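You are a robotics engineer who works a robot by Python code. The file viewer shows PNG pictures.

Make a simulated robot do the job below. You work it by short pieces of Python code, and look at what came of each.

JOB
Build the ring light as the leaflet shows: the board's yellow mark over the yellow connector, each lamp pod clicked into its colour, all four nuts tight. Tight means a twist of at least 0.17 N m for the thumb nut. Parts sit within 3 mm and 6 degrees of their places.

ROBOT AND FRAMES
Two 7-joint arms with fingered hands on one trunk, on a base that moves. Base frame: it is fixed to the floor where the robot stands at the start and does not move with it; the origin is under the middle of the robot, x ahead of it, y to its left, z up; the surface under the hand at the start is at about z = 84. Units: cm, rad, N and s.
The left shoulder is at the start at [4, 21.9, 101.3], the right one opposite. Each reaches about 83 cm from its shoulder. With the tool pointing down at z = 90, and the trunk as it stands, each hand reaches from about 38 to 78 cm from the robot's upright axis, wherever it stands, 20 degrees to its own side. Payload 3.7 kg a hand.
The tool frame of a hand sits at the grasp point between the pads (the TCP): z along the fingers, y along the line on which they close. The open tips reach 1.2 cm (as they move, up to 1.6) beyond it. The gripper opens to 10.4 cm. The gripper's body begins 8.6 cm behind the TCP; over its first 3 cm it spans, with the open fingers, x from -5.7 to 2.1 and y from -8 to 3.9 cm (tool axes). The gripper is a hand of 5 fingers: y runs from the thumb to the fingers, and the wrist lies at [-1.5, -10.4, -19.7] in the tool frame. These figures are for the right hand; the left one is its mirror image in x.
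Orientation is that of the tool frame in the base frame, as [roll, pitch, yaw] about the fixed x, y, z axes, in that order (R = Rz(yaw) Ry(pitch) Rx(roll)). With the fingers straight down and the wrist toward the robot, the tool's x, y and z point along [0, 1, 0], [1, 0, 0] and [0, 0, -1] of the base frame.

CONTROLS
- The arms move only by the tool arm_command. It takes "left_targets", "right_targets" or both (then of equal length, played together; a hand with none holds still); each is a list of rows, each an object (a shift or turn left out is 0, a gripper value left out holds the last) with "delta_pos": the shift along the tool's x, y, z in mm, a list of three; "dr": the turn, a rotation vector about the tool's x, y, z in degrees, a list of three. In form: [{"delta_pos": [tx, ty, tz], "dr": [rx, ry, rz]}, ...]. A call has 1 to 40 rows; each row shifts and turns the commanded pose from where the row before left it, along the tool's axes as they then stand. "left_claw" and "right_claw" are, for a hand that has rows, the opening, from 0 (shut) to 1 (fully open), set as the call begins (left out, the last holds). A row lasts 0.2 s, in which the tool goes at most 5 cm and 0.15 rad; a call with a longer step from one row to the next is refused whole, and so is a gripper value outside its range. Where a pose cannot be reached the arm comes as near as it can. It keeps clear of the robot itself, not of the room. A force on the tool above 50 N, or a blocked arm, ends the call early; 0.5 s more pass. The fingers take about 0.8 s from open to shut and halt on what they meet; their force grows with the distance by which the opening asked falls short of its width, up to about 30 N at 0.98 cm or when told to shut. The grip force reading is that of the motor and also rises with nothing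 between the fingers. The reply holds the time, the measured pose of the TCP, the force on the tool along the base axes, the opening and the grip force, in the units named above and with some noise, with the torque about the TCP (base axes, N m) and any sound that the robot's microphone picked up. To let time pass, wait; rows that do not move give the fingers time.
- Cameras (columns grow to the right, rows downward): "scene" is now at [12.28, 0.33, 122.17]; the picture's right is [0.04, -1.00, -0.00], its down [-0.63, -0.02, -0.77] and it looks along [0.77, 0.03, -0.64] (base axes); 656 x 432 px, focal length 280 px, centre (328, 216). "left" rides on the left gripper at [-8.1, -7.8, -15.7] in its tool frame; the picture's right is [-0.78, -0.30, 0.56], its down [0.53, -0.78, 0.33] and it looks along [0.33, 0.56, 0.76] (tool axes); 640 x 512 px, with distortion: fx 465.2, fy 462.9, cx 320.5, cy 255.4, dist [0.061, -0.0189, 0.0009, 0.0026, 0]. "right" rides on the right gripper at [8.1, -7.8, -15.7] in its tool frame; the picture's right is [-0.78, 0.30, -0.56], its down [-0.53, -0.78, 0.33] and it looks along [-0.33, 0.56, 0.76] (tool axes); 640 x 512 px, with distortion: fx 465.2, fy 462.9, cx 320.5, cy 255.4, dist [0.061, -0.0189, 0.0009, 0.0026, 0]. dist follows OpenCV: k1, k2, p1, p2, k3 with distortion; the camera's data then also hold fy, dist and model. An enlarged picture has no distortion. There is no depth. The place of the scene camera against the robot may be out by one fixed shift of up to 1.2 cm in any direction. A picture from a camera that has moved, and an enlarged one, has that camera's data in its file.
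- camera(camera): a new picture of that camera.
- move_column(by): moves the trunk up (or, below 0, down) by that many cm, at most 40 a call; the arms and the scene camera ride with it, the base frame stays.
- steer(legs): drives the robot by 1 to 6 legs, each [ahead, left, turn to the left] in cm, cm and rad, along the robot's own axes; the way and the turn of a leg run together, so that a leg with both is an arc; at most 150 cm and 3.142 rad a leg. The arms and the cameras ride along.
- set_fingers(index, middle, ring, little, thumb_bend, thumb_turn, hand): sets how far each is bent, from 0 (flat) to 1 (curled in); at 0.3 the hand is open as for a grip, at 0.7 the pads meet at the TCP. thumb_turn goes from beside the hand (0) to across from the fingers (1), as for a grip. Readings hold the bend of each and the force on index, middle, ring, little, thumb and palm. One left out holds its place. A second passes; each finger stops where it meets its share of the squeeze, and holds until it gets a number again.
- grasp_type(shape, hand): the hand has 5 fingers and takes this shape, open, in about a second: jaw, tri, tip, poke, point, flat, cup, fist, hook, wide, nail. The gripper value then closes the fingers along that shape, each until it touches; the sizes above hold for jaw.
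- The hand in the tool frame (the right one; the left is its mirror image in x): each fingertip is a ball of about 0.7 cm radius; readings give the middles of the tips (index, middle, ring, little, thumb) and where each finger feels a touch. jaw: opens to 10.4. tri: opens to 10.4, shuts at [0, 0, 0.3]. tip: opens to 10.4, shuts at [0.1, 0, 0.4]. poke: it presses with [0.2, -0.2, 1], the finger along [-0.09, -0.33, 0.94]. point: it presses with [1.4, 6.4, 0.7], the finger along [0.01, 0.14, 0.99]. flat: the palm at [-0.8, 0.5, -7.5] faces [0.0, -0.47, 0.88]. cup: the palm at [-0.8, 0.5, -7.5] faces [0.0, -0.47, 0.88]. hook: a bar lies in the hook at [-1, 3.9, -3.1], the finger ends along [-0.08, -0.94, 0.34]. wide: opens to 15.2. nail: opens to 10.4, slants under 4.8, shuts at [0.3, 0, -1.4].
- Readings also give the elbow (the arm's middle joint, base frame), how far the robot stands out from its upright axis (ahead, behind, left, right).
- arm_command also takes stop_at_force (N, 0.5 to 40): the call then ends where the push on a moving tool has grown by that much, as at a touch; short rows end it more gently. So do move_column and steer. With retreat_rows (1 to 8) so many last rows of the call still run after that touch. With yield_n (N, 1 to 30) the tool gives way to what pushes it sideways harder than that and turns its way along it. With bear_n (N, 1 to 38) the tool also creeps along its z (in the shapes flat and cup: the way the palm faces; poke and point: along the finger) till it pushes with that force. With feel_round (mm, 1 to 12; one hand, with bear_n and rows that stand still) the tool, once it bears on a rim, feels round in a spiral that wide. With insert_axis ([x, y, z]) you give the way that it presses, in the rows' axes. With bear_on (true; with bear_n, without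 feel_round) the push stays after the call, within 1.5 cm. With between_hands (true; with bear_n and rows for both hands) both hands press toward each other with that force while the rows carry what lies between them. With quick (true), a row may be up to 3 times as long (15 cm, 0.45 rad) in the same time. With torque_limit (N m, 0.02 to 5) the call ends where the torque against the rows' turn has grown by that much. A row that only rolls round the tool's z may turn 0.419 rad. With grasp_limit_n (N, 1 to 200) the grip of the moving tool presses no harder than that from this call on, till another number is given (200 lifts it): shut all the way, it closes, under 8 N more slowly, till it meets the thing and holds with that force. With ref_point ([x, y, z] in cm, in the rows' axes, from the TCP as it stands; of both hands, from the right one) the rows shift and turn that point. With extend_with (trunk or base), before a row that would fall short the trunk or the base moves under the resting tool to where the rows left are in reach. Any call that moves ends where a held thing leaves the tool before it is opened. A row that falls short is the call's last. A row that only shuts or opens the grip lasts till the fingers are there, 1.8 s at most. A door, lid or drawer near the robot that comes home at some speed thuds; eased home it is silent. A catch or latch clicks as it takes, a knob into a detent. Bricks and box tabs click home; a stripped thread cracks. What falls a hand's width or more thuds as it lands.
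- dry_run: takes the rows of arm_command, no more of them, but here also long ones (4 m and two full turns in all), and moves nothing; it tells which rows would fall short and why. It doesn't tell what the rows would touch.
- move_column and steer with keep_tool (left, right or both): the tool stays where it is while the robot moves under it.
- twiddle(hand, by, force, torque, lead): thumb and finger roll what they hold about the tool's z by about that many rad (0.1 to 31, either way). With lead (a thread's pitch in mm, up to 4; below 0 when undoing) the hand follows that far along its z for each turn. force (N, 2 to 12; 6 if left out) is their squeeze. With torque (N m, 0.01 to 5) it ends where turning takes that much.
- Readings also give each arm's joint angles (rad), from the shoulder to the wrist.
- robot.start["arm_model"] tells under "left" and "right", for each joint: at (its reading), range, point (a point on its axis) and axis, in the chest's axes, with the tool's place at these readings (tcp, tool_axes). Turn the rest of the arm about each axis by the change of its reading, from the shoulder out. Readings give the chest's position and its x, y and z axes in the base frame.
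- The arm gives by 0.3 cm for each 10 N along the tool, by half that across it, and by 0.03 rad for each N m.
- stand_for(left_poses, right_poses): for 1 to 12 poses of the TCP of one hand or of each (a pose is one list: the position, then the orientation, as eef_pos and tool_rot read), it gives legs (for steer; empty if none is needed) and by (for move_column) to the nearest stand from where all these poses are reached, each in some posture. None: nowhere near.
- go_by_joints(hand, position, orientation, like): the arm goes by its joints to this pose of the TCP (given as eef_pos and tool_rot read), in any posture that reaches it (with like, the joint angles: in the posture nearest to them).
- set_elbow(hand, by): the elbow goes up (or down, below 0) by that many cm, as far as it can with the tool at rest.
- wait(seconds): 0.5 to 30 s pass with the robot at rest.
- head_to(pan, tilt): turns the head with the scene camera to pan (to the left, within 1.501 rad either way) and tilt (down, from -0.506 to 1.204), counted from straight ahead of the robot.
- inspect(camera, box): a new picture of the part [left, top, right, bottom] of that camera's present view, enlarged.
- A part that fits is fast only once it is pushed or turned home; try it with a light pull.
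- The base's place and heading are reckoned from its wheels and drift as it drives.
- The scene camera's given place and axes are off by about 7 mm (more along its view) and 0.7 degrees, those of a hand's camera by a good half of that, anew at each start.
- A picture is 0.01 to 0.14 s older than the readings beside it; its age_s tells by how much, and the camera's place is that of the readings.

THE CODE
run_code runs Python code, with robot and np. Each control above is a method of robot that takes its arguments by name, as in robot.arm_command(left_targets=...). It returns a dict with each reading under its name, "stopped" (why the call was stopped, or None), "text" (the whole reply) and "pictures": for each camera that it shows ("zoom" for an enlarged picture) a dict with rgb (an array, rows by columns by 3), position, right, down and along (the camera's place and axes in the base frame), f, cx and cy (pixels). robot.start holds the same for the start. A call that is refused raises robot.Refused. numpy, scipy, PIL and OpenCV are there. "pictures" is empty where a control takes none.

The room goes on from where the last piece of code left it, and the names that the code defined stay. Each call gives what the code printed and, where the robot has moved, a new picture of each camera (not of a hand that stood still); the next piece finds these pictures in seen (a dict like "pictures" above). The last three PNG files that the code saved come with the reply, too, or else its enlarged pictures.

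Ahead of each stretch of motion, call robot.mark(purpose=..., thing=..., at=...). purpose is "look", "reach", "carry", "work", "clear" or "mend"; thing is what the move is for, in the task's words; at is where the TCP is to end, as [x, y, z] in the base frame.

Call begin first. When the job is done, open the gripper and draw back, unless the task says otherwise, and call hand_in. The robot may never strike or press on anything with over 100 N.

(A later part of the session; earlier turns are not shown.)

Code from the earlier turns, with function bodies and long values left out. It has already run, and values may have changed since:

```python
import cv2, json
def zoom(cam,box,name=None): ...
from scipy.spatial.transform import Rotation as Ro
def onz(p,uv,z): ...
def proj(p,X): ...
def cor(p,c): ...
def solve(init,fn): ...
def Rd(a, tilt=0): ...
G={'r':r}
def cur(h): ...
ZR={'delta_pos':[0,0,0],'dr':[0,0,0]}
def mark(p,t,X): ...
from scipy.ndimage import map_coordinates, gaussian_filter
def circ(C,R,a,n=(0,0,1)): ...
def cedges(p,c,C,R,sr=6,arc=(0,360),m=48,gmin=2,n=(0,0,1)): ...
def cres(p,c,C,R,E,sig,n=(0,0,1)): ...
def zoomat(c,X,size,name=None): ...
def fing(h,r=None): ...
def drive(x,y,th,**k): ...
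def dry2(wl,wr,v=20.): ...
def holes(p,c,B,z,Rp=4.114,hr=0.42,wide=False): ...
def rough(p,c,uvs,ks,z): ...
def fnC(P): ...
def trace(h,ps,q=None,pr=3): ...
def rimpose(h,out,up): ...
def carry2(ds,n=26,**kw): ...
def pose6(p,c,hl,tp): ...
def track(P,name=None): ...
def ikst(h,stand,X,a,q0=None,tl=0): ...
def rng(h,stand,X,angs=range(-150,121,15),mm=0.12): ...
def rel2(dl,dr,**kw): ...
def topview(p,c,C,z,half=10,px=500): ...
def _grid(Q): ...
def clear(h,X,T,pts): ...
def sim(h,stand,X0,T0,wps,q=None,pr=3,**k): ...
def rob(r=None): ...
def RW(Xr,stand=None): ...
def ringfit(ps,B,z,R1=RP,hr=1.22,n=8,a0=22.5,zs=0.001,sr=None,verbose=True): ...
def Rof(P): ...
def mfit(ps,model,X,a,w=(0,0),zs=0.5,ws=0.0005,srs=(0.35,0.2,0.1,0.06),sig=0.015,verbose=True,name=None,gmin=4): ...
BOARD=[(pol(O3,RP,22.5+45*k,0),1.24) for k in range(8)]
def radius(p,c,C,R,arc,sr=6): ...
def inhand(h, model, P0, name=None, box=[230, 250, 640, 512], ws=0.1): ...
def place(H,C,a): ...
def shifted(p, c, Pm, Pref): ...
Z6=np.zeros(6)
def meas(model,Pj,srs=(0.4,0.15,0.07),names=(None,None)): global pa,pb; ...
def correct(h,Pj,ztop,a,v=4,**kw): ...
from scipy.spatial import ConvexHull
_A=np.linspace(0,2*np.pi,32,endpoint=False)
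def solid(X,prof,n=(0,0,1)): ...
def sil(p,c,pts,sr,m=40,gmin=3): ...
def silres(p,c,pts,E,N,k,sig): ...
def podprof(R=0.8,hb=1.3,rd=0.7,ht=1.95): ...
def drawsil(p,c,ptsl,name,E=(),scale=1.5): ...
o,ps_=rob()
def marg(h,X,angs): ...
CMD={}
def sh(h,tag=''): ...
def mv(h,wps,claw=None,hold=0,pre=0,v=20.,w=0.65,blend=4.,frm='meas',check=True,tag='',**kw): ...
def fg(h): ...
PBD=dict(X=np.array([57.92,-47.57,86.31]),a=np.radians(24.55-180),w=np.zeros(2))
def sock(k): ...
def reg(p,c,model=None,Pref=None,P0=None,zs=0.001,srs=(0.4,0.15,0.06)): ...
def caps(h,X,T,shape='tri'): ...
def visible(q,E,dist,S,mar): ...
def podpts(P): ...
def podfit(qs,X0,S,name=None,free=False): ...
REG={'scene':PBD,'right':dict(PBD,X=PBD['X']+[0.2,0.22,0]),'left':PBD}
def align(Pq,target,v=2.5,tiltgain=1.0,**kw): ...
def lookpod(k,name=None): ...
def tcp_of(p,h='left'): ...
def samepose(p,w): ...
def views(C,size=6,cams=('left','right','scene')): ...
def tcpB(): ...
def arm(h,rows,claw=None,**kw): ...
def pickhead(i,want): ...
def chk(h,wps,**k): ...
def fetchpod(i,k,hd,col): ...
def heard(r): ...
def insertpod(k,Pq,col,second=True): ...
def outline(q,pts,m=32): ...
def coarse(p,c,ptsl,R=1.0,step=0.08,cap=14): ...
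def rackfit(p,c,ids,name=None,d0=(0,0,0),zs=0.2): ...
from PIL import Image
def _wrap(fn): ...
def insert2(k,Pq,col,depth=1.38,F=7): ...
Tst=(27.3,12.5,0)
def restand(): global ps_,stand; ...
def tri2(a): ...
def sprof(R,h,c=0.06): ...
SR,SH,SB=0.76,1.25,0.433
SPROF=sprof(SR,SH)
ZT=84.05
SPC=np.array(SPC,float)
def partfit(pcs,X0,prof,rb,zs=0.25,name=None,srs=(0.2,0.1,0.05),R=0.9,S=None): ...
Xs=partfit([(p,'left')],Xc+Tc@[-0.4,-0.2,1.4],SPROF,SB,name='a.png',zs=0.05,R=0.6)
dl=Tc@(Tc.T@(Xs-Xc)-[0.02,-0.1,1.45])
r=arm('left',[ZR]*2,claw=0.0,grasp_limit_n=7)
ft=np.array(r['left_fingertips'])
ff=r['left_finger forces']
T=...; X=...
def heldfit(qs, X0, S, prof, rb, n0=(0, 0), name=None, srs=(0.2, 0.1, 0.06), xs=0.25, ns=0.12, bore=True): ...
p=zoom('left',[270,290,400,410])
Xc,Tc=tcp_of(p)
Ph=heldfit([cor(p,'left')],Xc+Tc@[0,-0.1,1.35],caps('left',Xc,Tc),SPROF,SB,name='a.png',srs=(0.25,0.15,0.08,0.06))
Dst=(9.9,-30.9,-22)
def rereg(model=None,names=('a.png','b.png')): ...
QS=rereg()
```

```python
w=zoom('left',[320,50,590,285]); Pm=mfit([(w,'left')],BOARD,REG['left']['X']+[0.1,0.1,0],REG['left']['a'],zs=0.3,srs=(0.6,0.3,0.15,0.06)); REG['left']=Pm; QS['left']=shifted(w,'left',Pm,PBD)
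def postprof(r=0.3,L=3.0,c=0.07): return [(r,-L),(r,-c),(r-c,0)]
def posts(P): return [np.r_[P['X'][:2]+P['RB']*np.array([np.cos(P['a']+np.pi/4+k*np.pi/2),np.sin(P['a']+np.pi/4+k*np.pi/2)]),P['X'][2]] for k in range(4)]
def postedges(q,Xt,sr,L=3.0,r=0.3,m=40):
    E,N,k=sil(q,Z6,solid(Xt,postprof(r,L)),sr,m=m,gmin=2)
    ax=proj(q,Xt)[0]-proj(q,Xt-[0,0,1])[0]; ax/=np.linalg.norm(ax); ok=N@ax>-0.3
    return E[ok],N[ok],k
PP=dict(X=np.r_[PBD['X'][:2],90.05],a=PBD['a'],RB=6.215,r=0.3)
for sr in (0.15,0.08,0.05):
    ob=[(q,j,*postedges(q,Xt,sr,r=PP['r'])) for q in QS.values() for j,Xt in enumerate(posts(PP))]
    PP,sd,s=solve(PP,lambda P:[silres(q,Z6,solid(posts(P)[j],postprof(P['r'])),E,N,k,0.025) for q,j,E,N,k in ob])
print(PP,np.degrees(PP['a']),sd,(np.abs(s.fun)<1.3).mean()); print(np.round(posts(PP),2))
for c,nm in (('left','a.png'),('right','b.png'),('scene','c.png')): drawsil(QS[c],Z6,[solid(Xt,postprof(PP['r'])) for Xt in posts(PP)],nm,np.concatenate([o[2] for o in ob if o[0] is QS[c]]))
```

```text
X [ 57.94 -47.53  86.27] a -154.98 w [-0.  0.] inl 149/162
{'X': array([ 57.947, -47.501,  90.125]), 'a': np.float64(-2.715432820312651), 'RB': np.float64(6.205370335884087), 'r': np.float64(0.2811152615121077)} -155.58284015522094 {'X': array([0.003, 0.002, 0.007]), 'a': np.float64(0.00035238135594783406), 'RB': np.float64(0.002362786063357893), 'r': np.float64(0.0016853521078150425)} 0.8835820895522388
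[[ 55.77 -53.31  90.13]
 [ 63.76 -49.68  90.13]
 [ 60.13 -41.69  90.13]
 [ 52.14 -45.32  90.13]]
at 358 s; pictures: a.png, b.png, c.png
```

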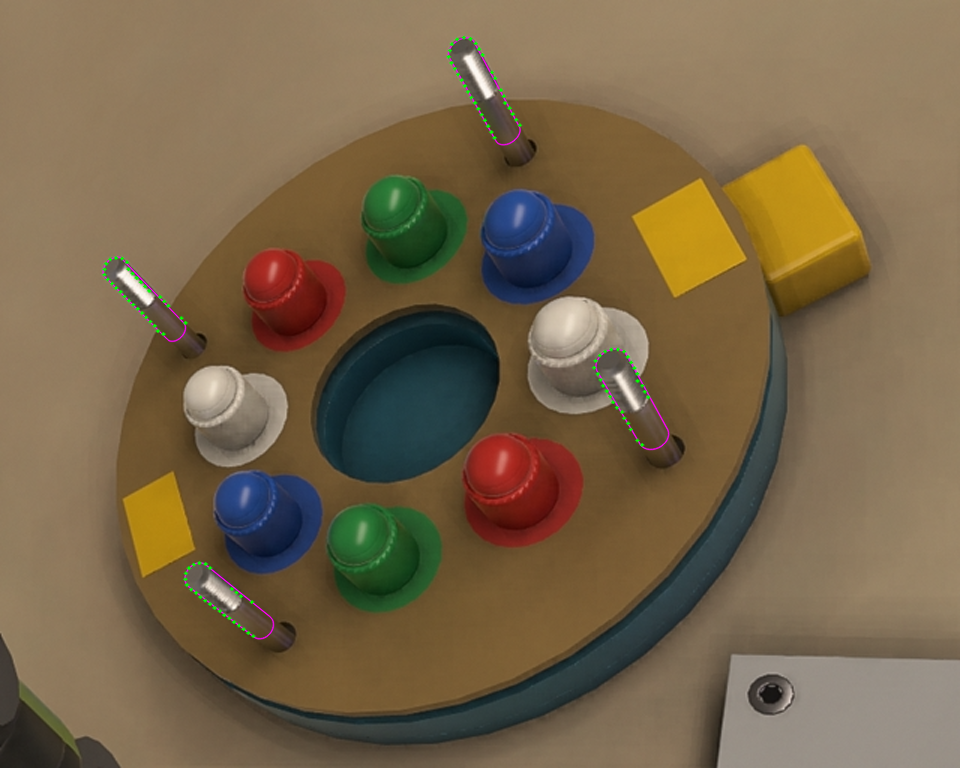

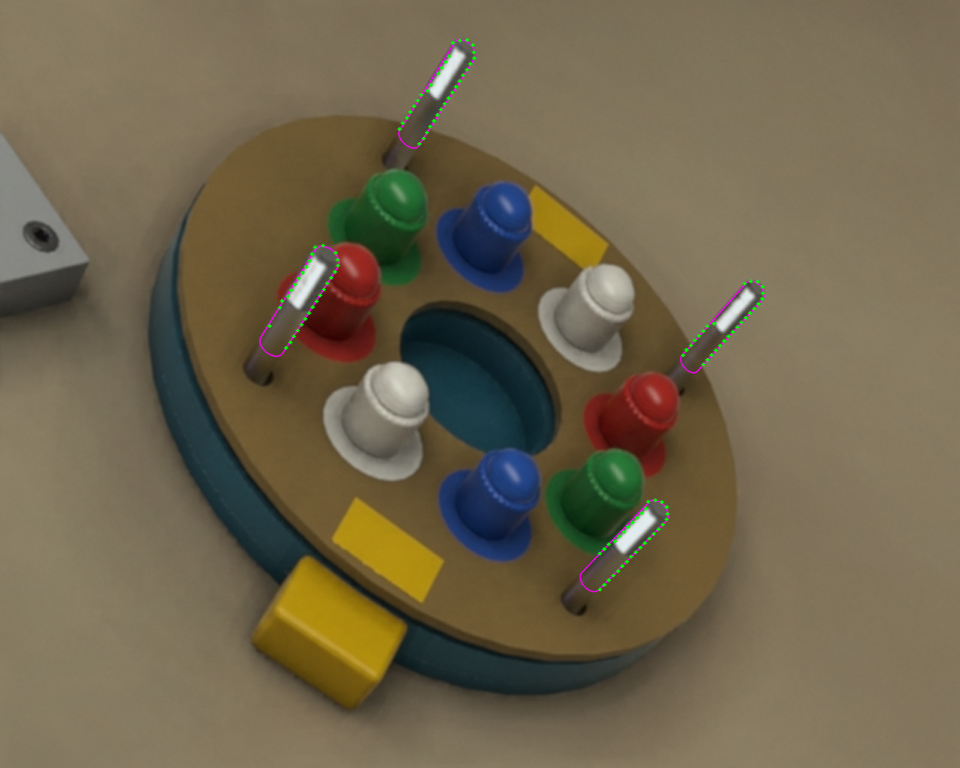

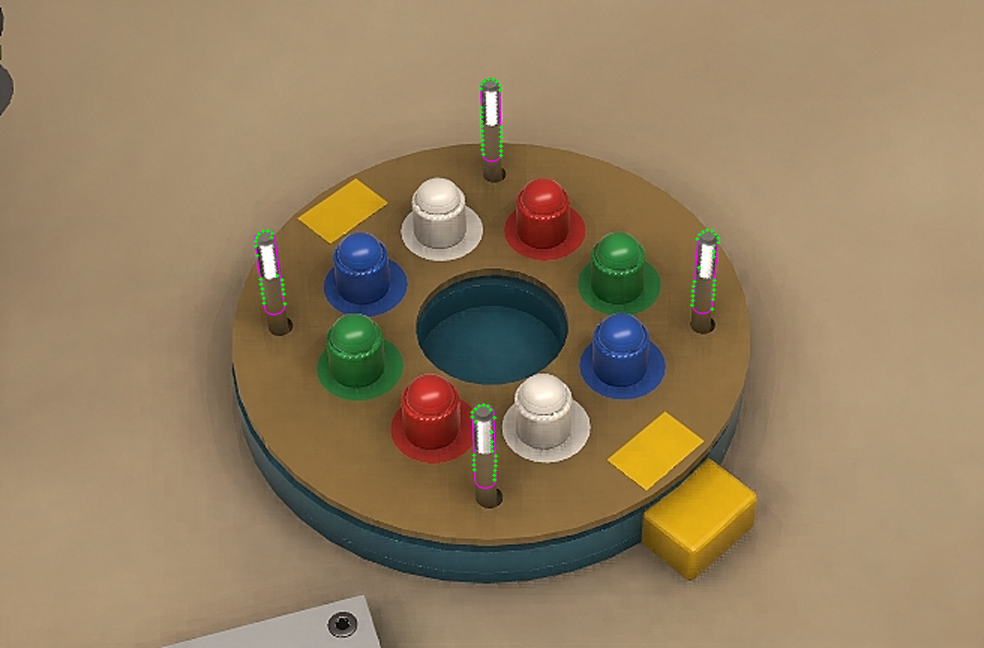

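```python
POST=posts(PP)
def lookheld(k,prof=SPROF,rb=SB,name='b.png',**kw):
    X,T=cur('left'); qs=views(X+T@G['foot']+[0,0,0.4]-(REG['left']['X']-PBD['X'])); XB,TB=tcpB()
    Ph=heldfit(qs,XB+TB@G['foot'],caps('left',XB,TB),prof,rb,name=name,n0=(TB@G['nt'])[:2],**kw); G['qs']=qs
    G['foot']=TB.T@(Ph['X']-XB); G['nt']=TB.T@Ph['nv']
    print('  held',Ph['inl'],'foot',np.round(G['foot'],2),'tilt',np.round(np.degrees(Ph['n']),1),'sd',np.round(Ph['sd']['X'],2),np.round(np.degrees(Ph['sd']['n']),1),'off',np.round(Ph['X']-POST[k],2),'regL',np.round(REG['left']['X']-REG['scene']['X'],2)); return Ph
def overpost(k,hd,thing,gap=0.6,via=True,**kw):
    X,T=CMD['left']; T2=Rd(hd); X2=POST[k]+(REG['scene']['X']+REG['right']['X'])/2-PBD['X']+[0,0,gap]-T2@G['foot']
    mark('carry',thing,X2)
    wp=[(X2+[0,0,3],T2,20,2.5),(X2,T2,8)]; chk('left',wp)
    mv('left',wp,frm='cmd',tag='over',**kw); fg('left')
    REG['left']=dict(REG['scene'])
G['foot']=np.array([0.1,0.0,1.5]); G['nt']=np.array([0.03,0.02,-1.])
overpost(1,-77,'spacer',grasp_limit_n=5)
Ph=lookheld(1)
```

```text
over t 361.4 [ 63.76 -49.69  92.32] hd -77.1 tilt [-0.2 -0.1] F [-0.1, -0.1, 0.2] gap 0.7 ff [1.4, 5.3, 5.0] m-c [-0.01 -0.05  0.07]  
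   tips [[-0.89, 0.69, 0.34], [0.81, 1.06, 0.43], [0.21, -1.33, 0.3]] touch [[-0.38, 0.55, 0.39], [0.58, 0.62, 0.38], [0.08, -0.71, 0.33]]
  held 84/108 foot [ 0.18 -0.    1.47] tilt [ 1.3 -1.9] sd [0.01 0.01 0.01] [0.6 0.7] off [-0.02 -0.12  0.77] regL [-0.04  0.05 -0.06]
at 362 s; pictures: scene, left, b.png
```

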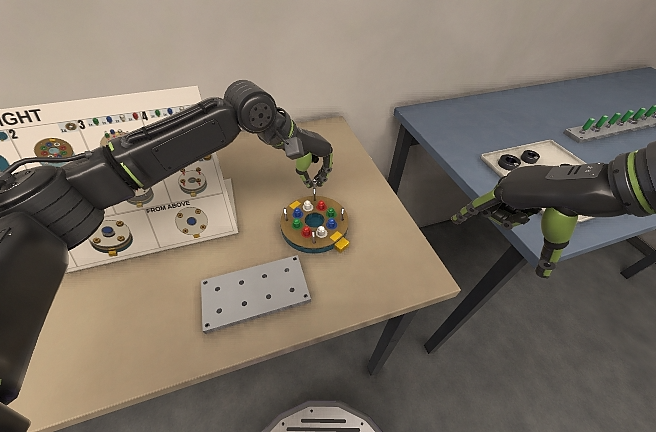

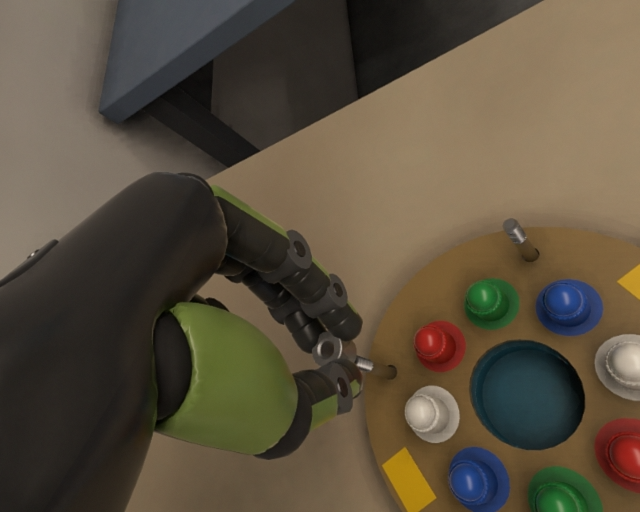

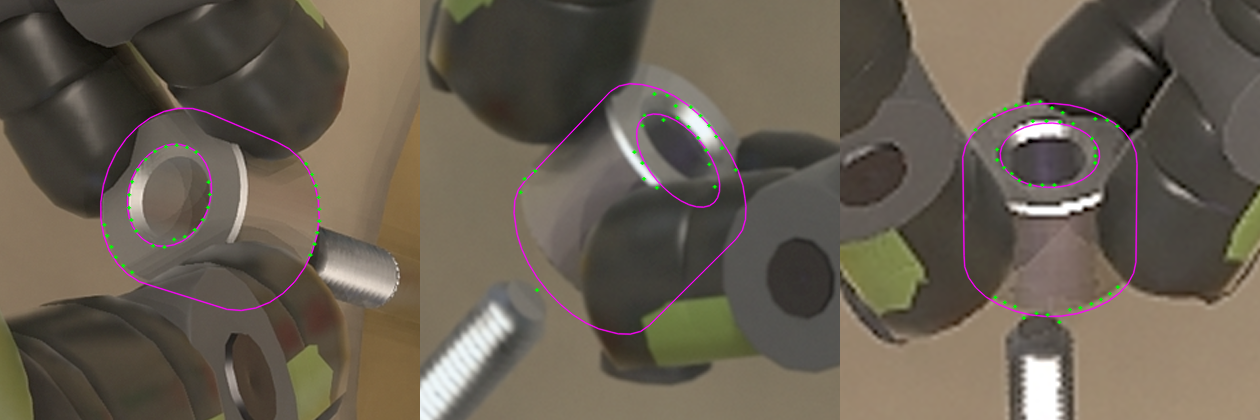

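```python
def tiepost(q,Xt,S,extra=None,L=3.0):
    # shift the camera across its view so that the post's outline falls on the model
    q=dict(q); d=Xt-q['position']; d/=np.linalg.norm(d); e1=np.cross(d,[0,0,1]); e1/=np.linalg.norm(e1); e2=np.cross(e1,d); u=np.zeros(2)
    for sr in (0.12,0.06):
        Xn=Xt+u[0]*e1+u[1]*e2; E,N,k=postedges(q,Xn,sr,L=L,r=0.285,m=60)
        ok=visible(q,E,np.linalg.norm(Xt-q['position'])+1,S,0.05)
        if extra is not None:
            U=proj(q,extra); U=U[ConvexHull(U).vertices].astype(np.float32); ok&=np.array([cv2.pointPolygonTest(U,(float(a[0]),float(a[1])),True)<-0.1*k for a in E])
        E,N=E[ok],N[ok]
        if len(E)<5: break
        P,sd,s=solve(dict(u=u),lambda P:[silres(q,Z6,solid(Xt+P['u'][0]*e1+P['u'][1]*e2,postprof(0.285,L)),E,N,k,0.025),P['u']/0.05]); u=P['u']
    q['position']=q['position']-u[0]*e1-u[1]*e2
    return q,u
def gradim(q,k):
    I=gaussian_filter(q['rgb'].astype(np.float32),(max(0.8,0.025*k),)*2+(0,)); gy,gx=np.gradient(I,axis=(0,1)); return gx*k*0.025,gy*k*0.025
def score(q,g,X,n,prof,rb,S):
    V1,N1=outline(q,solid(X,prof,n))[:2]; V2,N2=outline(q,circ(X+n*prof[-1][1],rb,_A,n))[:2]; V=np.r_[V1,V2]; N=np.r_[N1,N2]
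    ok=visible(q,V,np.linalg.norm(X-q['position'])-0.6,S,0.0); H,W=q['rgb'].shape[:2]
    u=np.clip(V[:,0].astype(int),0,W-1); v=np.clip(V[:,1].astype(int),0,H-1)
    s=np.minimum(np.linalg.norm(g[0][v,u]*N[:,:1]+g[1][v,u]*N[:,1:],axis=1),10); return (s[ok].sum()+2*(~ok).sum())/len(s)
def refit(k,Ph,prof=SPROF,rb=SB,name='b.png',L=3.0):
    XB,TB=tcpB(); S=caps('left',XB,TB); qs=[]
    for q in G['qs']:
        q,u=tiepost(q,POST[k],S,solid(Ph['X'],prof,Ph['nv']),L); qs.append(q); print('  tie',np.round(u,2),end='')
    d=Ph['X']-qs[0]['position']; d/=np.linalg.norm(d); gs=[gradim(q,q['f']/np.linalg.norm(Ph['X']-q['position'])) for q in qs]
    ts=np.arange(-0.6,0.61,0.04); sc=np.array([[score(q,g,Ph['X']+t*d,Ph['nv'],prof,rb,S) for q,g in zip(qs[1:],gs[1:])] for t in ts]); t=ts[sc.sum(1).argmax()]
    print('  depth best',np.round(ts[sc.argmax(0)],2),round(t,2))
    P2=heldfit(qs,Ph['X']+t*d,S,prof,rb,n0=Ph['n'],name=name,srs=(0.1,0.06,0.05))
    G['foot']=TB.T@(P2['X']-XB); G['nt']=TB.T@P2['nv']
    print('  held',P2['inl'],'foot',np.round(G['foot'],2),'tilt',np.round(np.degrees(P2['n']),1),'off',np.round(P2['X']-POST[k],2)); return P2
P2=refit(1,Ph)
```

```text
  tie [ 0.01 -0.02]  tie [0.   0.02]  tie [ 0.   -0.03]  depth best [-0.24 -0.24] -0.24
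  held 128/142 foot [ 0.08 -0.05  1.28] tilt [ 1.8 -0.1] off [-0.13 -0.09  0.96]
at 362 s; pictures: b.png
```

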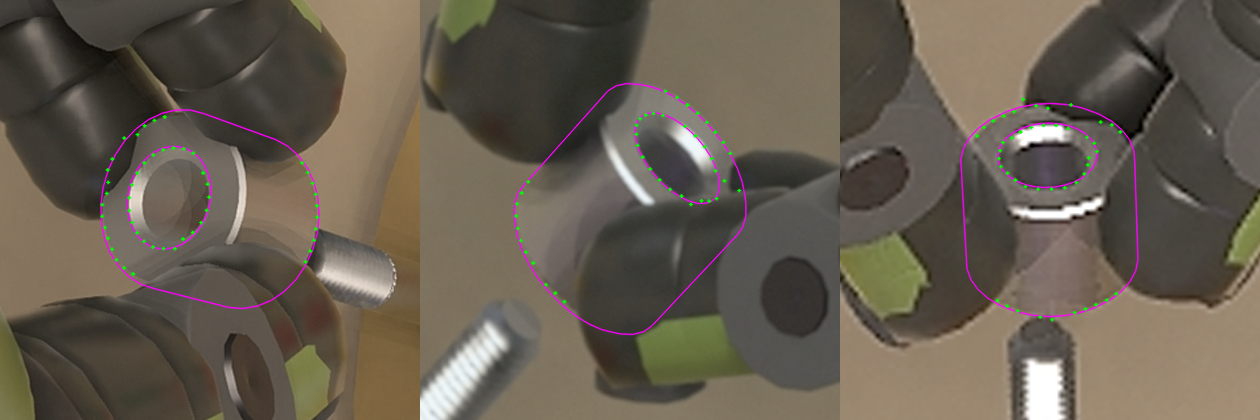

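```python
SR,SH,SB=0.75,1.235,0.427; SPROF=sprof(SR,SH)
def onto(k,P2,thing,depth=2.0,F=2.5,gain=0.7,v=2.5):
    X,T=CMD['left']; XB,TB=tcpB(); Rn=Ro.from_rotvec(np.cross(P2['nv'],[0,0,1])*gain).as_matrix()
    Xn=X+POST[k]+Rn@(XB-P2['X'])-XB
    mark('carry',thing,Xn-[0,0,depth])
    r=mv('left',[(Xn+[0,0,0.35],Rn@T,2.2,0.05),(Xn-[0,0,0.4],Rn@T,1.3,0.05),(Xn-[0,0,depth],Rn@T,v)],frm='cmd',check=False,stop_at_force=F,w=0.2,tag='onto'); fg('left')
    print('  sunk',round(Xn[2]-cur('left')[0][2],2)); return r
r=onto(1,P2,'spacer'); zoomat('right',POST[1]-[0,0,1.5],6,'a.png'); zoomat('scene',POST[1]-[0,0,1.5],6,'b.png')
```

```text
onto t 363.8 [ 63.87 -49.7   89.28] hd -77.1 tilt [1.  0.1] F [0.1, -0.4, -0.6] gap 0.72 ff [1.4, 5.1, 5.0] m-c [-0.   -0.11 -0.01]  
   tips [[-0.89, 0.69, 0.34], [0.81, 1.06, 0.43], [-0.03, -1.31, 0.26]] touch [[-0.36, 0.52, 0.34], [0.56, 0.6, 0.41], [0.07, -0.75, 0.24]]
  sunk 2.01
at 364 s; pictures: scene, left, a.png, b.png
```

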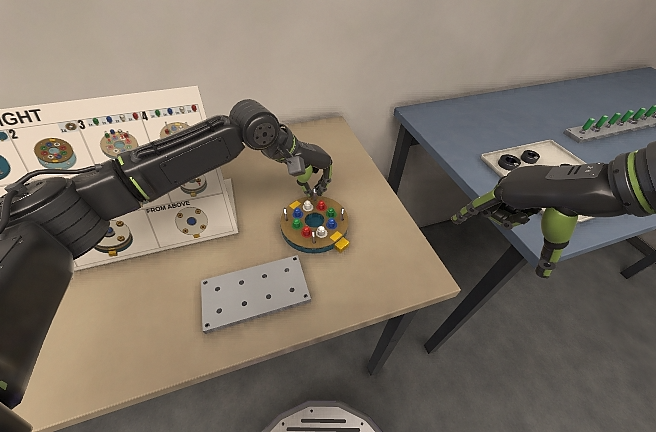

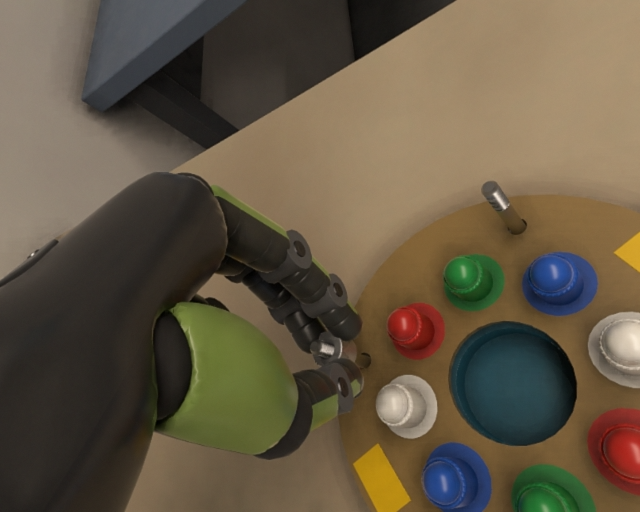

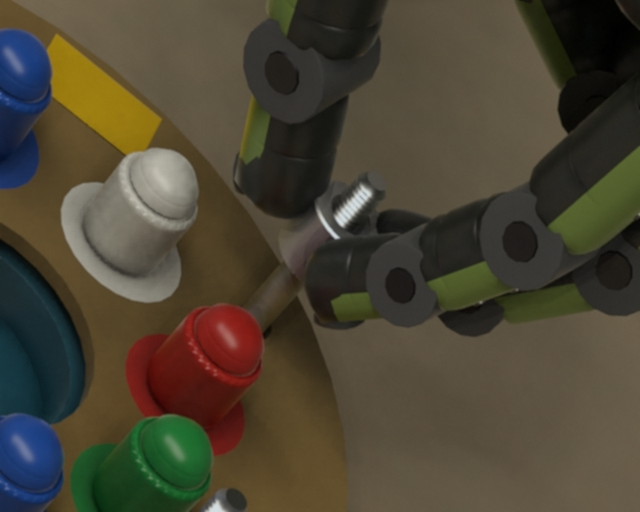

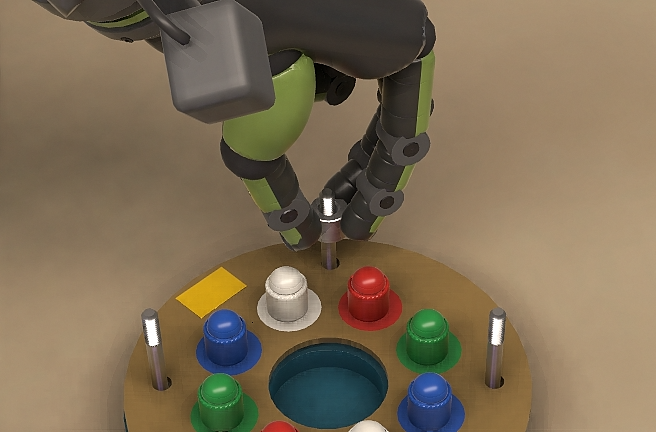

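```python
def leave(thing,hd=-40,claw=0.25,up=4.5,pre=2):
    X,T=CMD['left']; Xc_=RW([43,15,99]); mark('clear',thing,Xc_)
    wp=[(X+[0,0,up],T,12,1.5),(Xc_,Rd(ps_+hd),20)]; chk('left',wp)
    return mv('left',wp,claw=claw,pre=pre,frm='cmd',tag='up')
def hoverpart(P2,hd,thing,claw,prof,rb,z=4.3,name='a.png',**kw):
    T1=Rd(hd); X1=np.r_[P2[:2],ZT+z]; mark('reach',thing,X1)
    wp=[(X1+[-2,0,5],T1,20,3),(X1,T1,10)]; print(chk('left',wp))
    mv('left',wp,claw=claw,frm='cmd',tag='hover',**kw)
    p=zoomat('left',np.r_[P2[:2],ZT+0.6],6); Xc,Tc=tcp_of(p); G['p']=p
    Xs=partfit([(p,'left')],np.r_[P2[:2],ZT],prof,rb,name=name,zs=0.15); G['rel']=Xs-Xc; G['Tc']=Tc; G['Xc']=Xc; print('rel',np.round(Xs-Xc,2)); return Xs
ZT=84.35
leave('spacer',-50); zoomat('scene',PBD['X']+[0,0,1],14,'c.png')
mark('reach','spacer',RW([43,15,99],Tst)); drive(*Tst); restand()
Xs=hoverpart(SPC[1,:2]-[0.45,0],-66,'spacer',0.22,SPROF,SB)
```

```text
up t 368.1 [ 55.06 -33.4   98.93] hd -71.9 tilt [ 0.2 -0.1] F [0.0, -1.1, -0.2] gap 2.53 ff [0.1, 0.0, 0.1] m-c [ 0.01 -0.07 -0.05]  
drive [26.53, 12.21, 0.013] dt 3.3 None
[40.5 26.9 13.9 24. ]
hover t 374.6 [84.57 35.65 88.56] hd -65.8 tilt [ 0.1 -0.2] F [-0.4, -0.1, 0.1] gap 2.26 ff [0.0, 0.0, 0.0] m-c [-0.04 -0.28 -0.06]  
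part [84.32 36.12 84.22] sd [0.03 0.01 0.06] inl 66/67
rel [-0.2   0.43 -4.36]
at 375 s; pictures: scene, right, left, c.png, a.png
```

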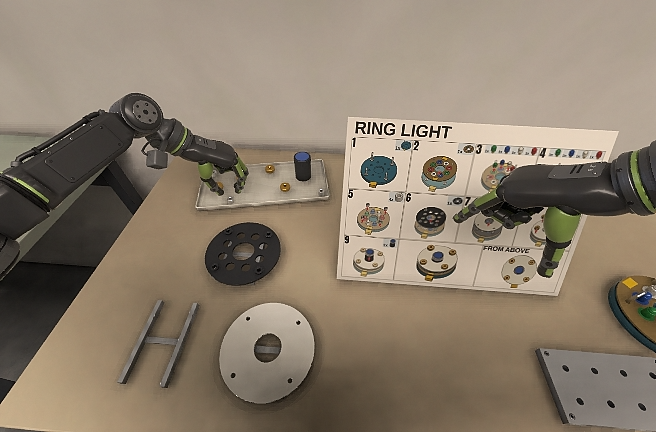

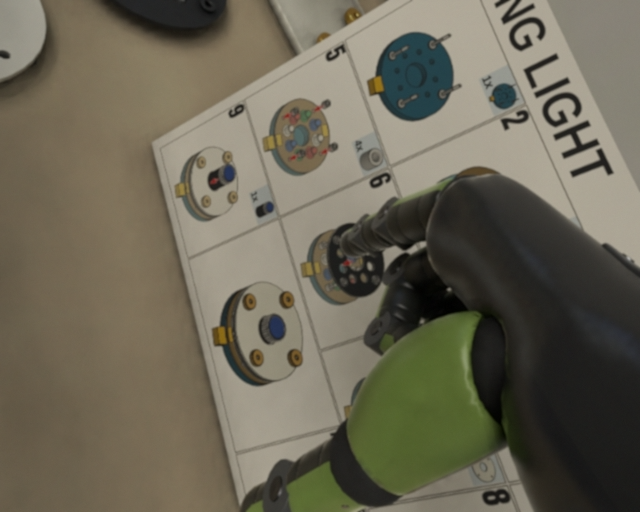

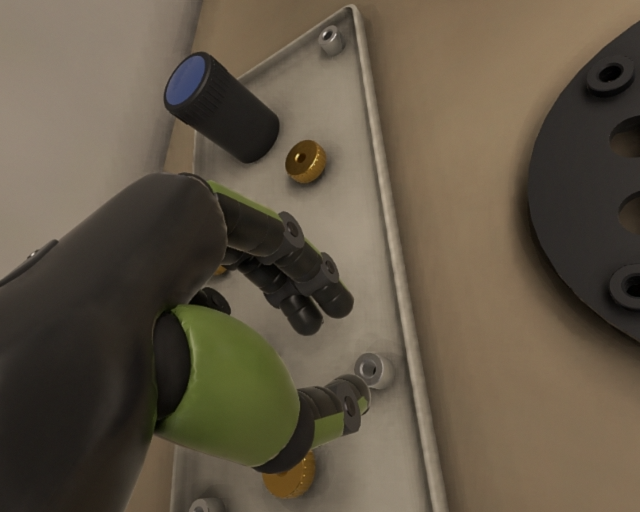

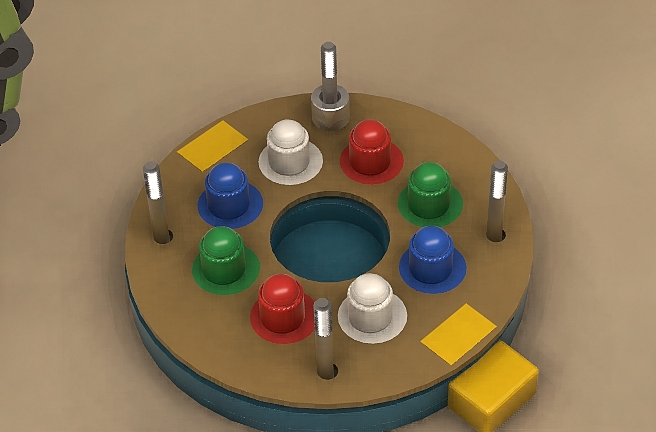

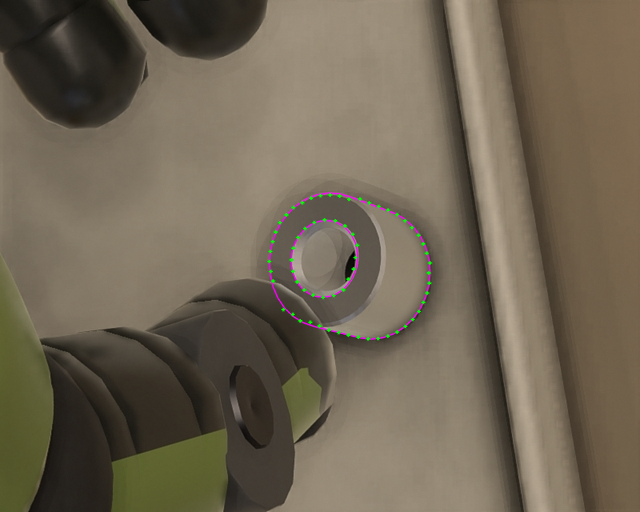

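```python
def grab(thing,zoff=1.5,lim=5,off=(0.04,-0.08),chkgrip=True):
    X,T=CMD['left']; dl=G['rel']-G['Tc']@np.r_[off,zoff]; assert np.linalg.norm(dl[:2])<1.2 and -3.6<dl[2]<0.3,dl
    mark('reach',thing,X+dl)
    r=mv('left',[(X+dl+[0,0,1.5],T,8,0.4),(X+dl,T,5)],frm='cmd',check=False,tag='down')
    if max(r['left_finger forces'])>0.6:
        fg('left'); print('TOUCH'); return False
    r=arm('left',[ZR]*2,claw=0.0,grasp_limit_n=lim); sh('left','grip'); fg('left')
    ft=np.array(r['left_fingertips']); ff=r['left_finger forces']
    return abs(ft[0,1]-ft[1,1])<0.5 and min(ff[0],ff[1],ff[4])>0.6
def bring(thing,hd=-45):
    X,T=CMD['left']; Xc_=RW([43,15,99]); mark('carry',thing,Xc_)
    wp=[(X+[0,0,2],T,5,0.5),(X+[-3,1,9],T,15,4),(Xc_,Rd(ps_+hd),20)]; print(chk('left',wp))
    mv('left',wp,frm='cmd',tag='lift'); fg('left')
def tobase(thing):
    mark('carry',thing,RW([43,15,99],Dst)); drive(*Dst); restand(); fg('left'); return rereg(names=(None,None))
if grab('spacer'):
    bring('spacer',-55); zoom('left',[270,290,400,410],'a.png')
    if G['r']['left_finger forces'][4]>1:
        tobase('spacer'); G['foot']=np.array([0.08,-0.05,1.35]); G['nt']=np.array([0,0,-1.])
        overpost(0,-77,'spacer'); Ph=lookheld(0); P2=refit(0,Ph)
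```

```text
down t 375.8 [84.38 36.04 85.87] hd -65.8 tilt [ 0.  -0.2] F [0.6, 0.0, 0.2] gap 2.26 ff [0.1, 0.0, 0.0] m-c [-0.02 -0.16  0.07]  
grip t 377.1 [84.39 36.01 85.9 ] hd -65.8 tilt [ 0.  -0.2] F [-0.3, -0.4, -0.7] gap 0.54 ff [3.4, 1.8, 4.5] m-c [-0.01 -0.13  0.07]  
   tips [[-0.9, 0.98, 0.42], [0.89, 1.06, 0.42], [0.0, -1.13, 0.3]] touch [[-0.64, 0.62, 0.47], [0.5, 0.73, 0.33], [0.09, -0.5, 0.25]]
[40.7 27.4 13.8 25.1]
lift t 380.1 [69.26 27.63 98.97] hd -54.6 tilt [ 0. -0.] F [-0.1, -0.8, 0.6] gap 0.42 ff [2.9, 1.2, 3.2] m-c [-0.07 -0.04 -0.02]  
   tips [[-0.9, 0.98, 0.42], [0.89, 1.06, 0.42], [0.0, -1.13, 0.3]] touch [[-0.62, 0.66, 0.37], [0.48, 0.69, 0.43], [0.11, -0.47, 0.49]]
drive [10.21, -30.96, -0.384] dt 3.4 None
   tips [[-0.9, 0.98, 0.42], [0.89, 1.06, 0.42], [0.0, -1.13, 0.3]] touch [[-0.58, 0.6, 0.37], [0.46, 0.76, 0.39], [0.12, -0.49, 0.39]]
X [ 57.83 -47.76  86.31] a -154.63 w [0. 0.] inl 151/177
X [ 57.79 -47.72  86.31] a -154.68 w [-0.  0.] inl 131/164
over t 387.2 [ 55.5  -53.53  92.04] hd -77.1 tilt [ 0.1 -0. ] F [-0.8, -0.1, 0.1] gap 0.59 ff [2.8, 1.8, 3.6] m-c [-0.06  0.01 -0.02]  
   tips [[-0.9, 0.98, 0.42], [0.89, 1.06, 0.42], [0.0, -1.13, 0.3]] touch [[-0.55, 0.59, 0.35], [0.5, 0.67, 0.39], [0.04, -0.48, 0.26]]
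  held 69/93 foot [-0.18 -0.08  1.23] tilt [1.6 5.2] sd [0.02 0.02 0.01] [0.8 1.1] off [-0.46 -0.1   0.91] regL [ 0.04  0.1  -0.01]
  tie [ 0. -0.]  tie [-0.03 -0.  ]  tie [-0.01 -0.01]  depth best [0.4  0.28] 0.4
  held 125/130 foot [-0.03  0.04  1.49] tilt [-0.3 -2.3] off [-0.29 -0.18  0.65]
at 387 s; pictures: scene, right, left, a.png, b.png
```

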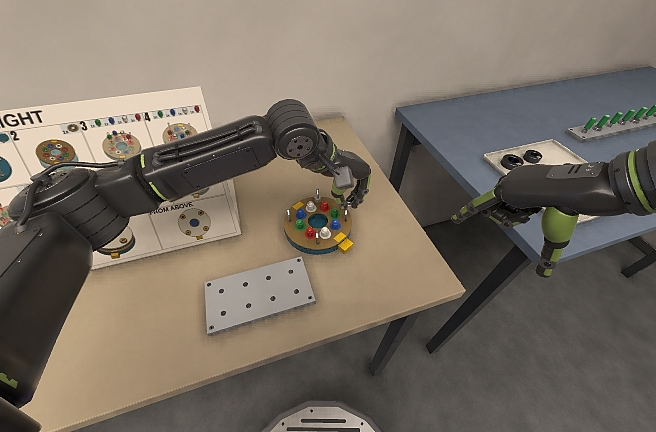

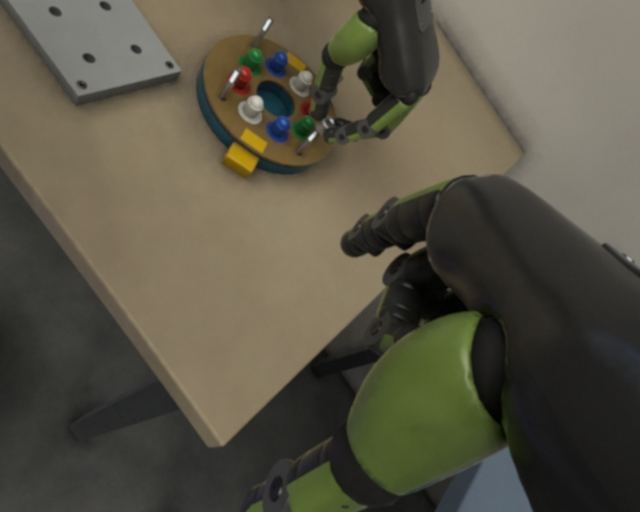

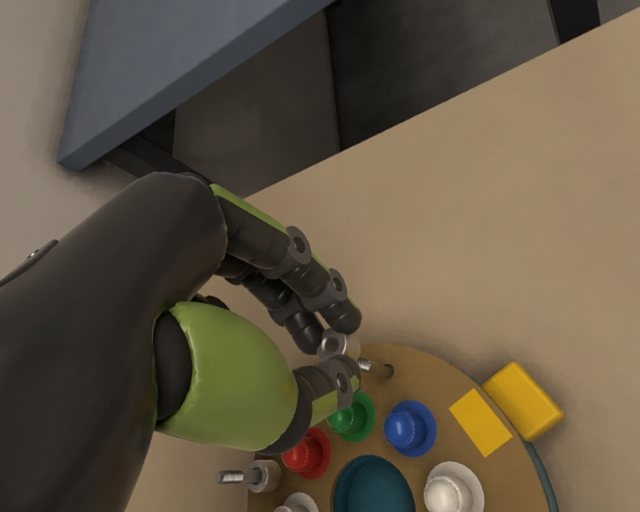

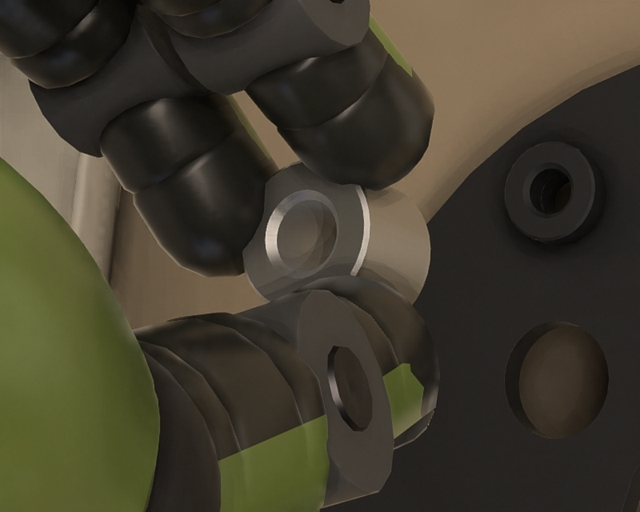

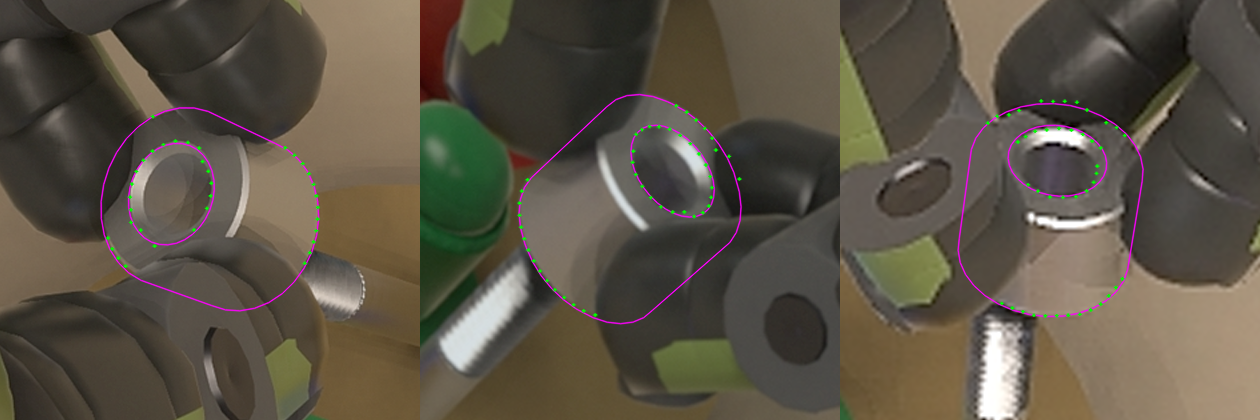

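```python
r=onto(0,P2,'spacer'); zoomat('right',POST[0]-[0,0,1.5],6,'a.png')
for st in [(27,20,0,114.5),(29,20,0,114.5),(28,22,-8,114.5),(28,26,-10,114.5),(27,28,0,114.5)]:
    print(st,[(a,round(o[2],2) if o[1]<0.15 else None) for a in (-80,-70,-60,-50) for o in [ikst('left',st,np.r_[94.3,43,85.8],a)]],[(a,round(o[2],2) if o[1]<0.15 else None) for a in (-70,) for o in [ikst('left',st,np.r_[94.3,43,88.8],a)]], np.round(RW([37,-19,103],st[:3]),1))
```

```text
onto t 389.6 [ 55.83 -53.3   89.54] hd -77.1 tilt [-0.1 -1.7] F [0.2, 0.8, -0.2] gap 0.59 ff [2.9, 1.8, 3.6] m-c [-0.02  0.01  0.09]  
   tips [[-0.9, 0.98, 0.42], [0.89, 1.06, 0.42], [0.0, -1.13, 0.3]] touch [[-0.63, 0.58, 0.42], [0.55, 0.76, 0.44], [-0.03, -0.46, 0.27]]
  sunk 1.88
(27, 20, 0, 114.5) [(-80, None), (-70, None), (-60, np.float64(0.1)), (-50, np.float64(0.57))] [(-70, None)] [ 64.   1. 103.]
(29, 20, 0, 114.5) [(-80, None), (-70, np.float64(0.21)), (-60, np.float64(0.6)), (-50, np.float64(0.79))] [(-70, np.float64(0.34))] [ 66.   1. 103.]
(28, 22, -8, 114.5) [(-80, np.float64(0.34)), (-70, np.float64(0.65)), (-60, np.float64(0.83)), (-50, np.float64(0.93))] [(-70, np.float64(0.67))] [ 62.  -2. 103.]
(28, 26, -10, 114.5) [(-80, np.float64(0.57)), (-70, np.float64(0.76)), (-60, np.float64(0.87)), (-50, np.float64(0.96))] [(-70, np.float64(0.72))] [ 61.1   0.9 103. ]
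(27, 28, 0, 114.5) [(-80, None), (-70, None), (-60, np.float64(0.43)), (-50, np.float64(0.67))] [(-70, None)] [ 64.   9. 103.]
at 390 s; pictures: scene, left, a.png
```

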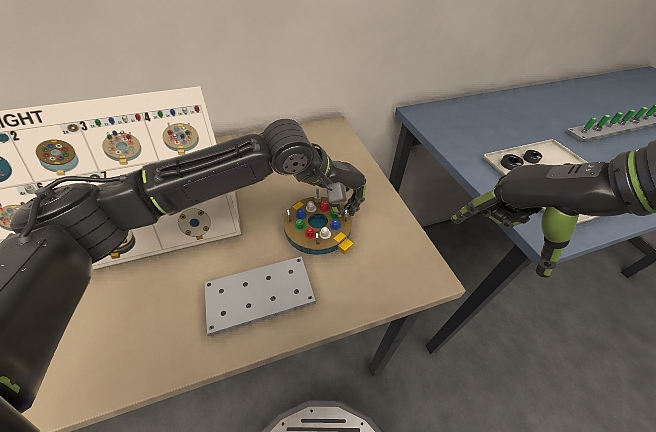

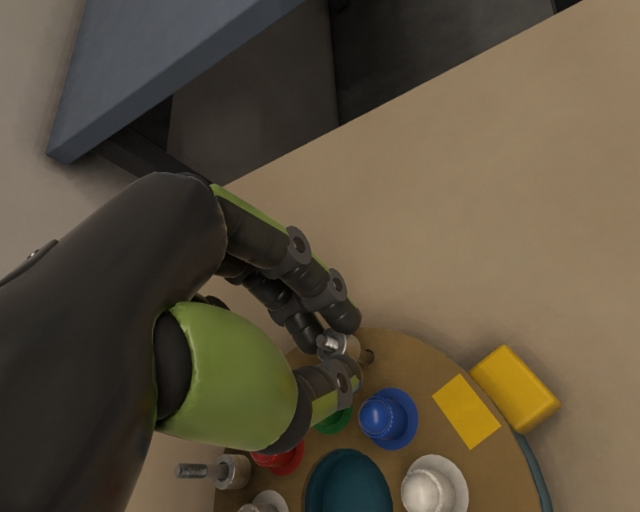

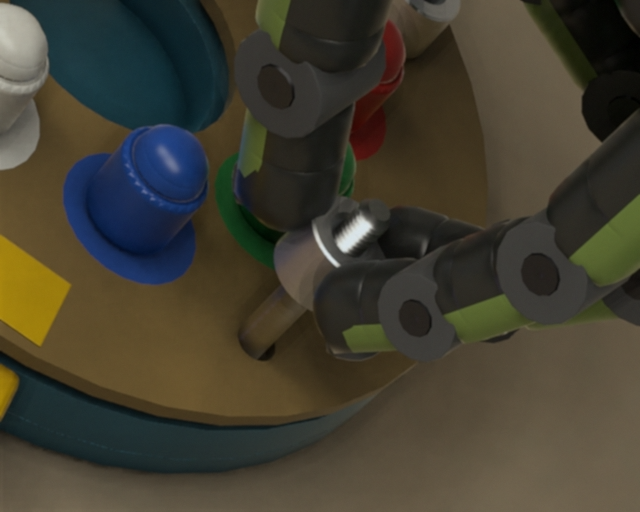

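```python
leave('spacer',-55,claw=0.2); zoomat('scene',PBD['X']+[0,0,1],14,'c.png')
T2st=(28.3,23,-8)
mark('reach','spacer',RW([43,15,99],T2st)); drive(*T2st); restand()
Xs=hoverpart(SPC[2,:2]-[0.45,0],-65,'spacer',0.2,SPROF,SB)
pS=zoomat('scene',np.r_[Xs[:2],85],9,'b.png')
```

```text
up t 393.5 [ 55.58 -33.09  99.07] hd -76.9 tilt [ 0. -0.] F [0.1, -0.3, 0.4] gap 2.07 ff [0.0, 0.0, 0.0] m-c [-0.08  0.05  0.05]  
drive [27.69, 23.83, -0.126] dt 3.9 None
[42.7 31.1 19.1 28.6]
hover t 400.5 [94.17 42.86 88.74] hd -64.9 tilt [ 0.1 -0.2] F [0.0, 0.4, -0.3] gap 2.07 ff [0.1, 0.0, 0.0] m-c [-0.07 -0.07  0.06]  
part [93.58 43.31 84.14] sd [0.03 0.01 0.06] inl 65/67
rel [-0.7   0.37 -4.63]
at 401 s; pictures: scene, right, left, c.png, a.png, b.png
```

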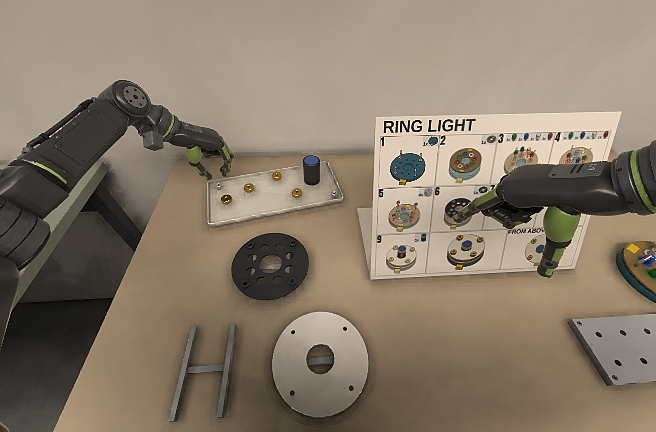

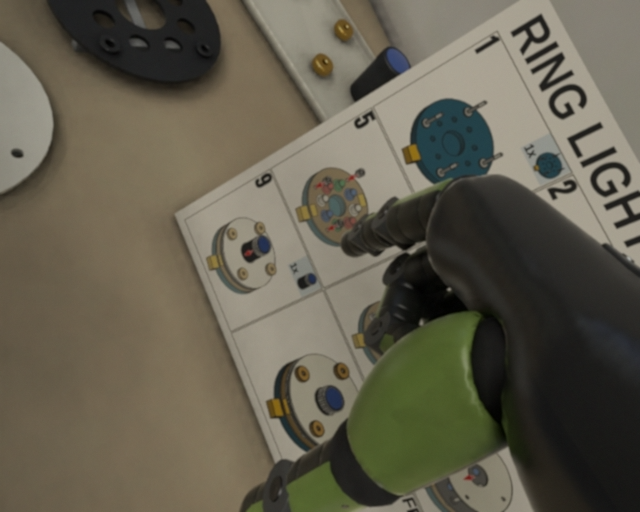

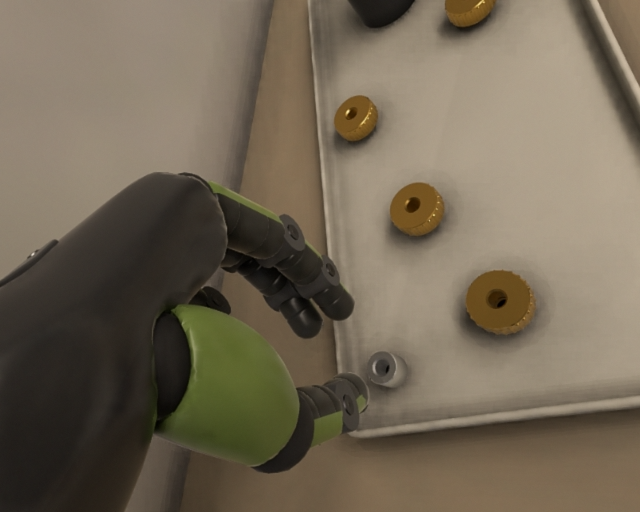

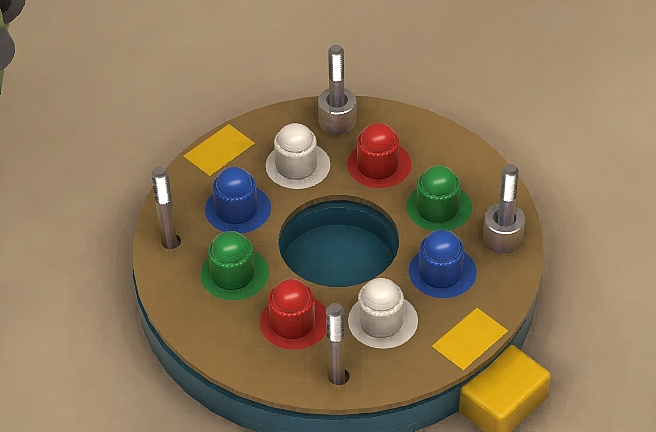

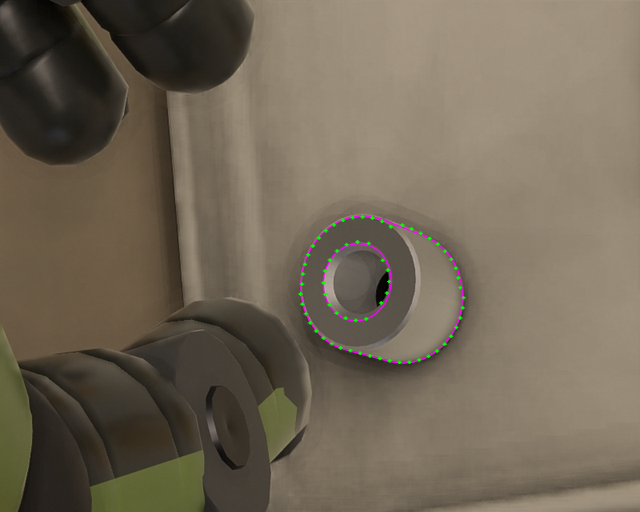

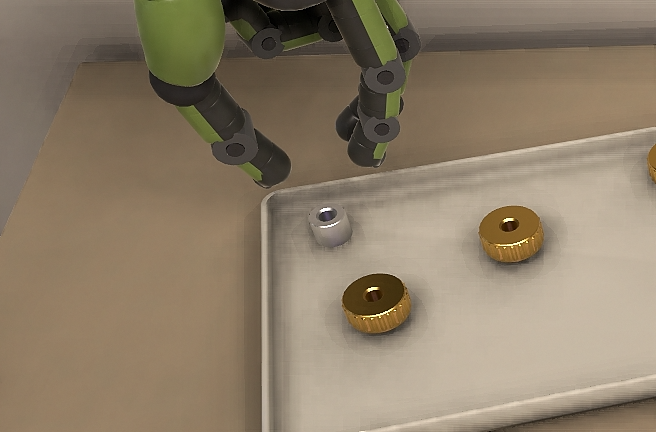

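```python
q=cor(G['p'],'left'); zr=Xs[2]+1.0
fw=[onz(q,u,zr) for u in ((187,110),(203,295))]; lw=[onz(q,u,zr) for u in ((470,503),(635,479))]
def wd(L,X):
    d=(L[1]-L[0])[:2]; d/=np.linalg.norm(d); n=np.array([d[1],-d[0]]); n*=np.sign(n@(Xs-L[0])[:2]); return float(n@(np.array(X)[:2]-L[0][:2])),n
print(wd(fw,Xs),wd(lw,Xs))
ft=np.array(G['r']['left_fingertips']); print(ft[[0,1,4]])
for hd in (-60,-65,-70,-75,-80):
    T=Rd(hd); print(hd,[(round(wd(fw,Xs+T@(t-[0.04,-0.08,0]))[0],2),round(wd(lw,Xs+T@(t-[0.04,-0.08,0]))[0],2)) for t in ft[[0,1,4]]])
```

```text
(2.158583376244338, array([-0.986, -0.164])) (2.455061482652727, array([ 0.171, -0.985]))
[[-0.77  1.76  0.48]
 [ 0.93  1.71  0.5 ]
 [ 0.11 -1.92  0.3 ]]
-60 [(2.27, 4.46), (0.7, 3.83), (2.74, 0.7)]
-65 [(2.45, 4.44), (0.82, 3.95), (2.58, 0.66)]
-70 [(2.62, 4.41), (0.96, 4.06), (2.43, 0.63)]
-75 [(2.79, 4.36), (1.1, 4.16), (2.27, 0.62)]
-80 [(2.95, 4.3), (1.25, 4.24), (2.11, 0.61)]
at 401 s; pictures: none, as the robot has not moved
```

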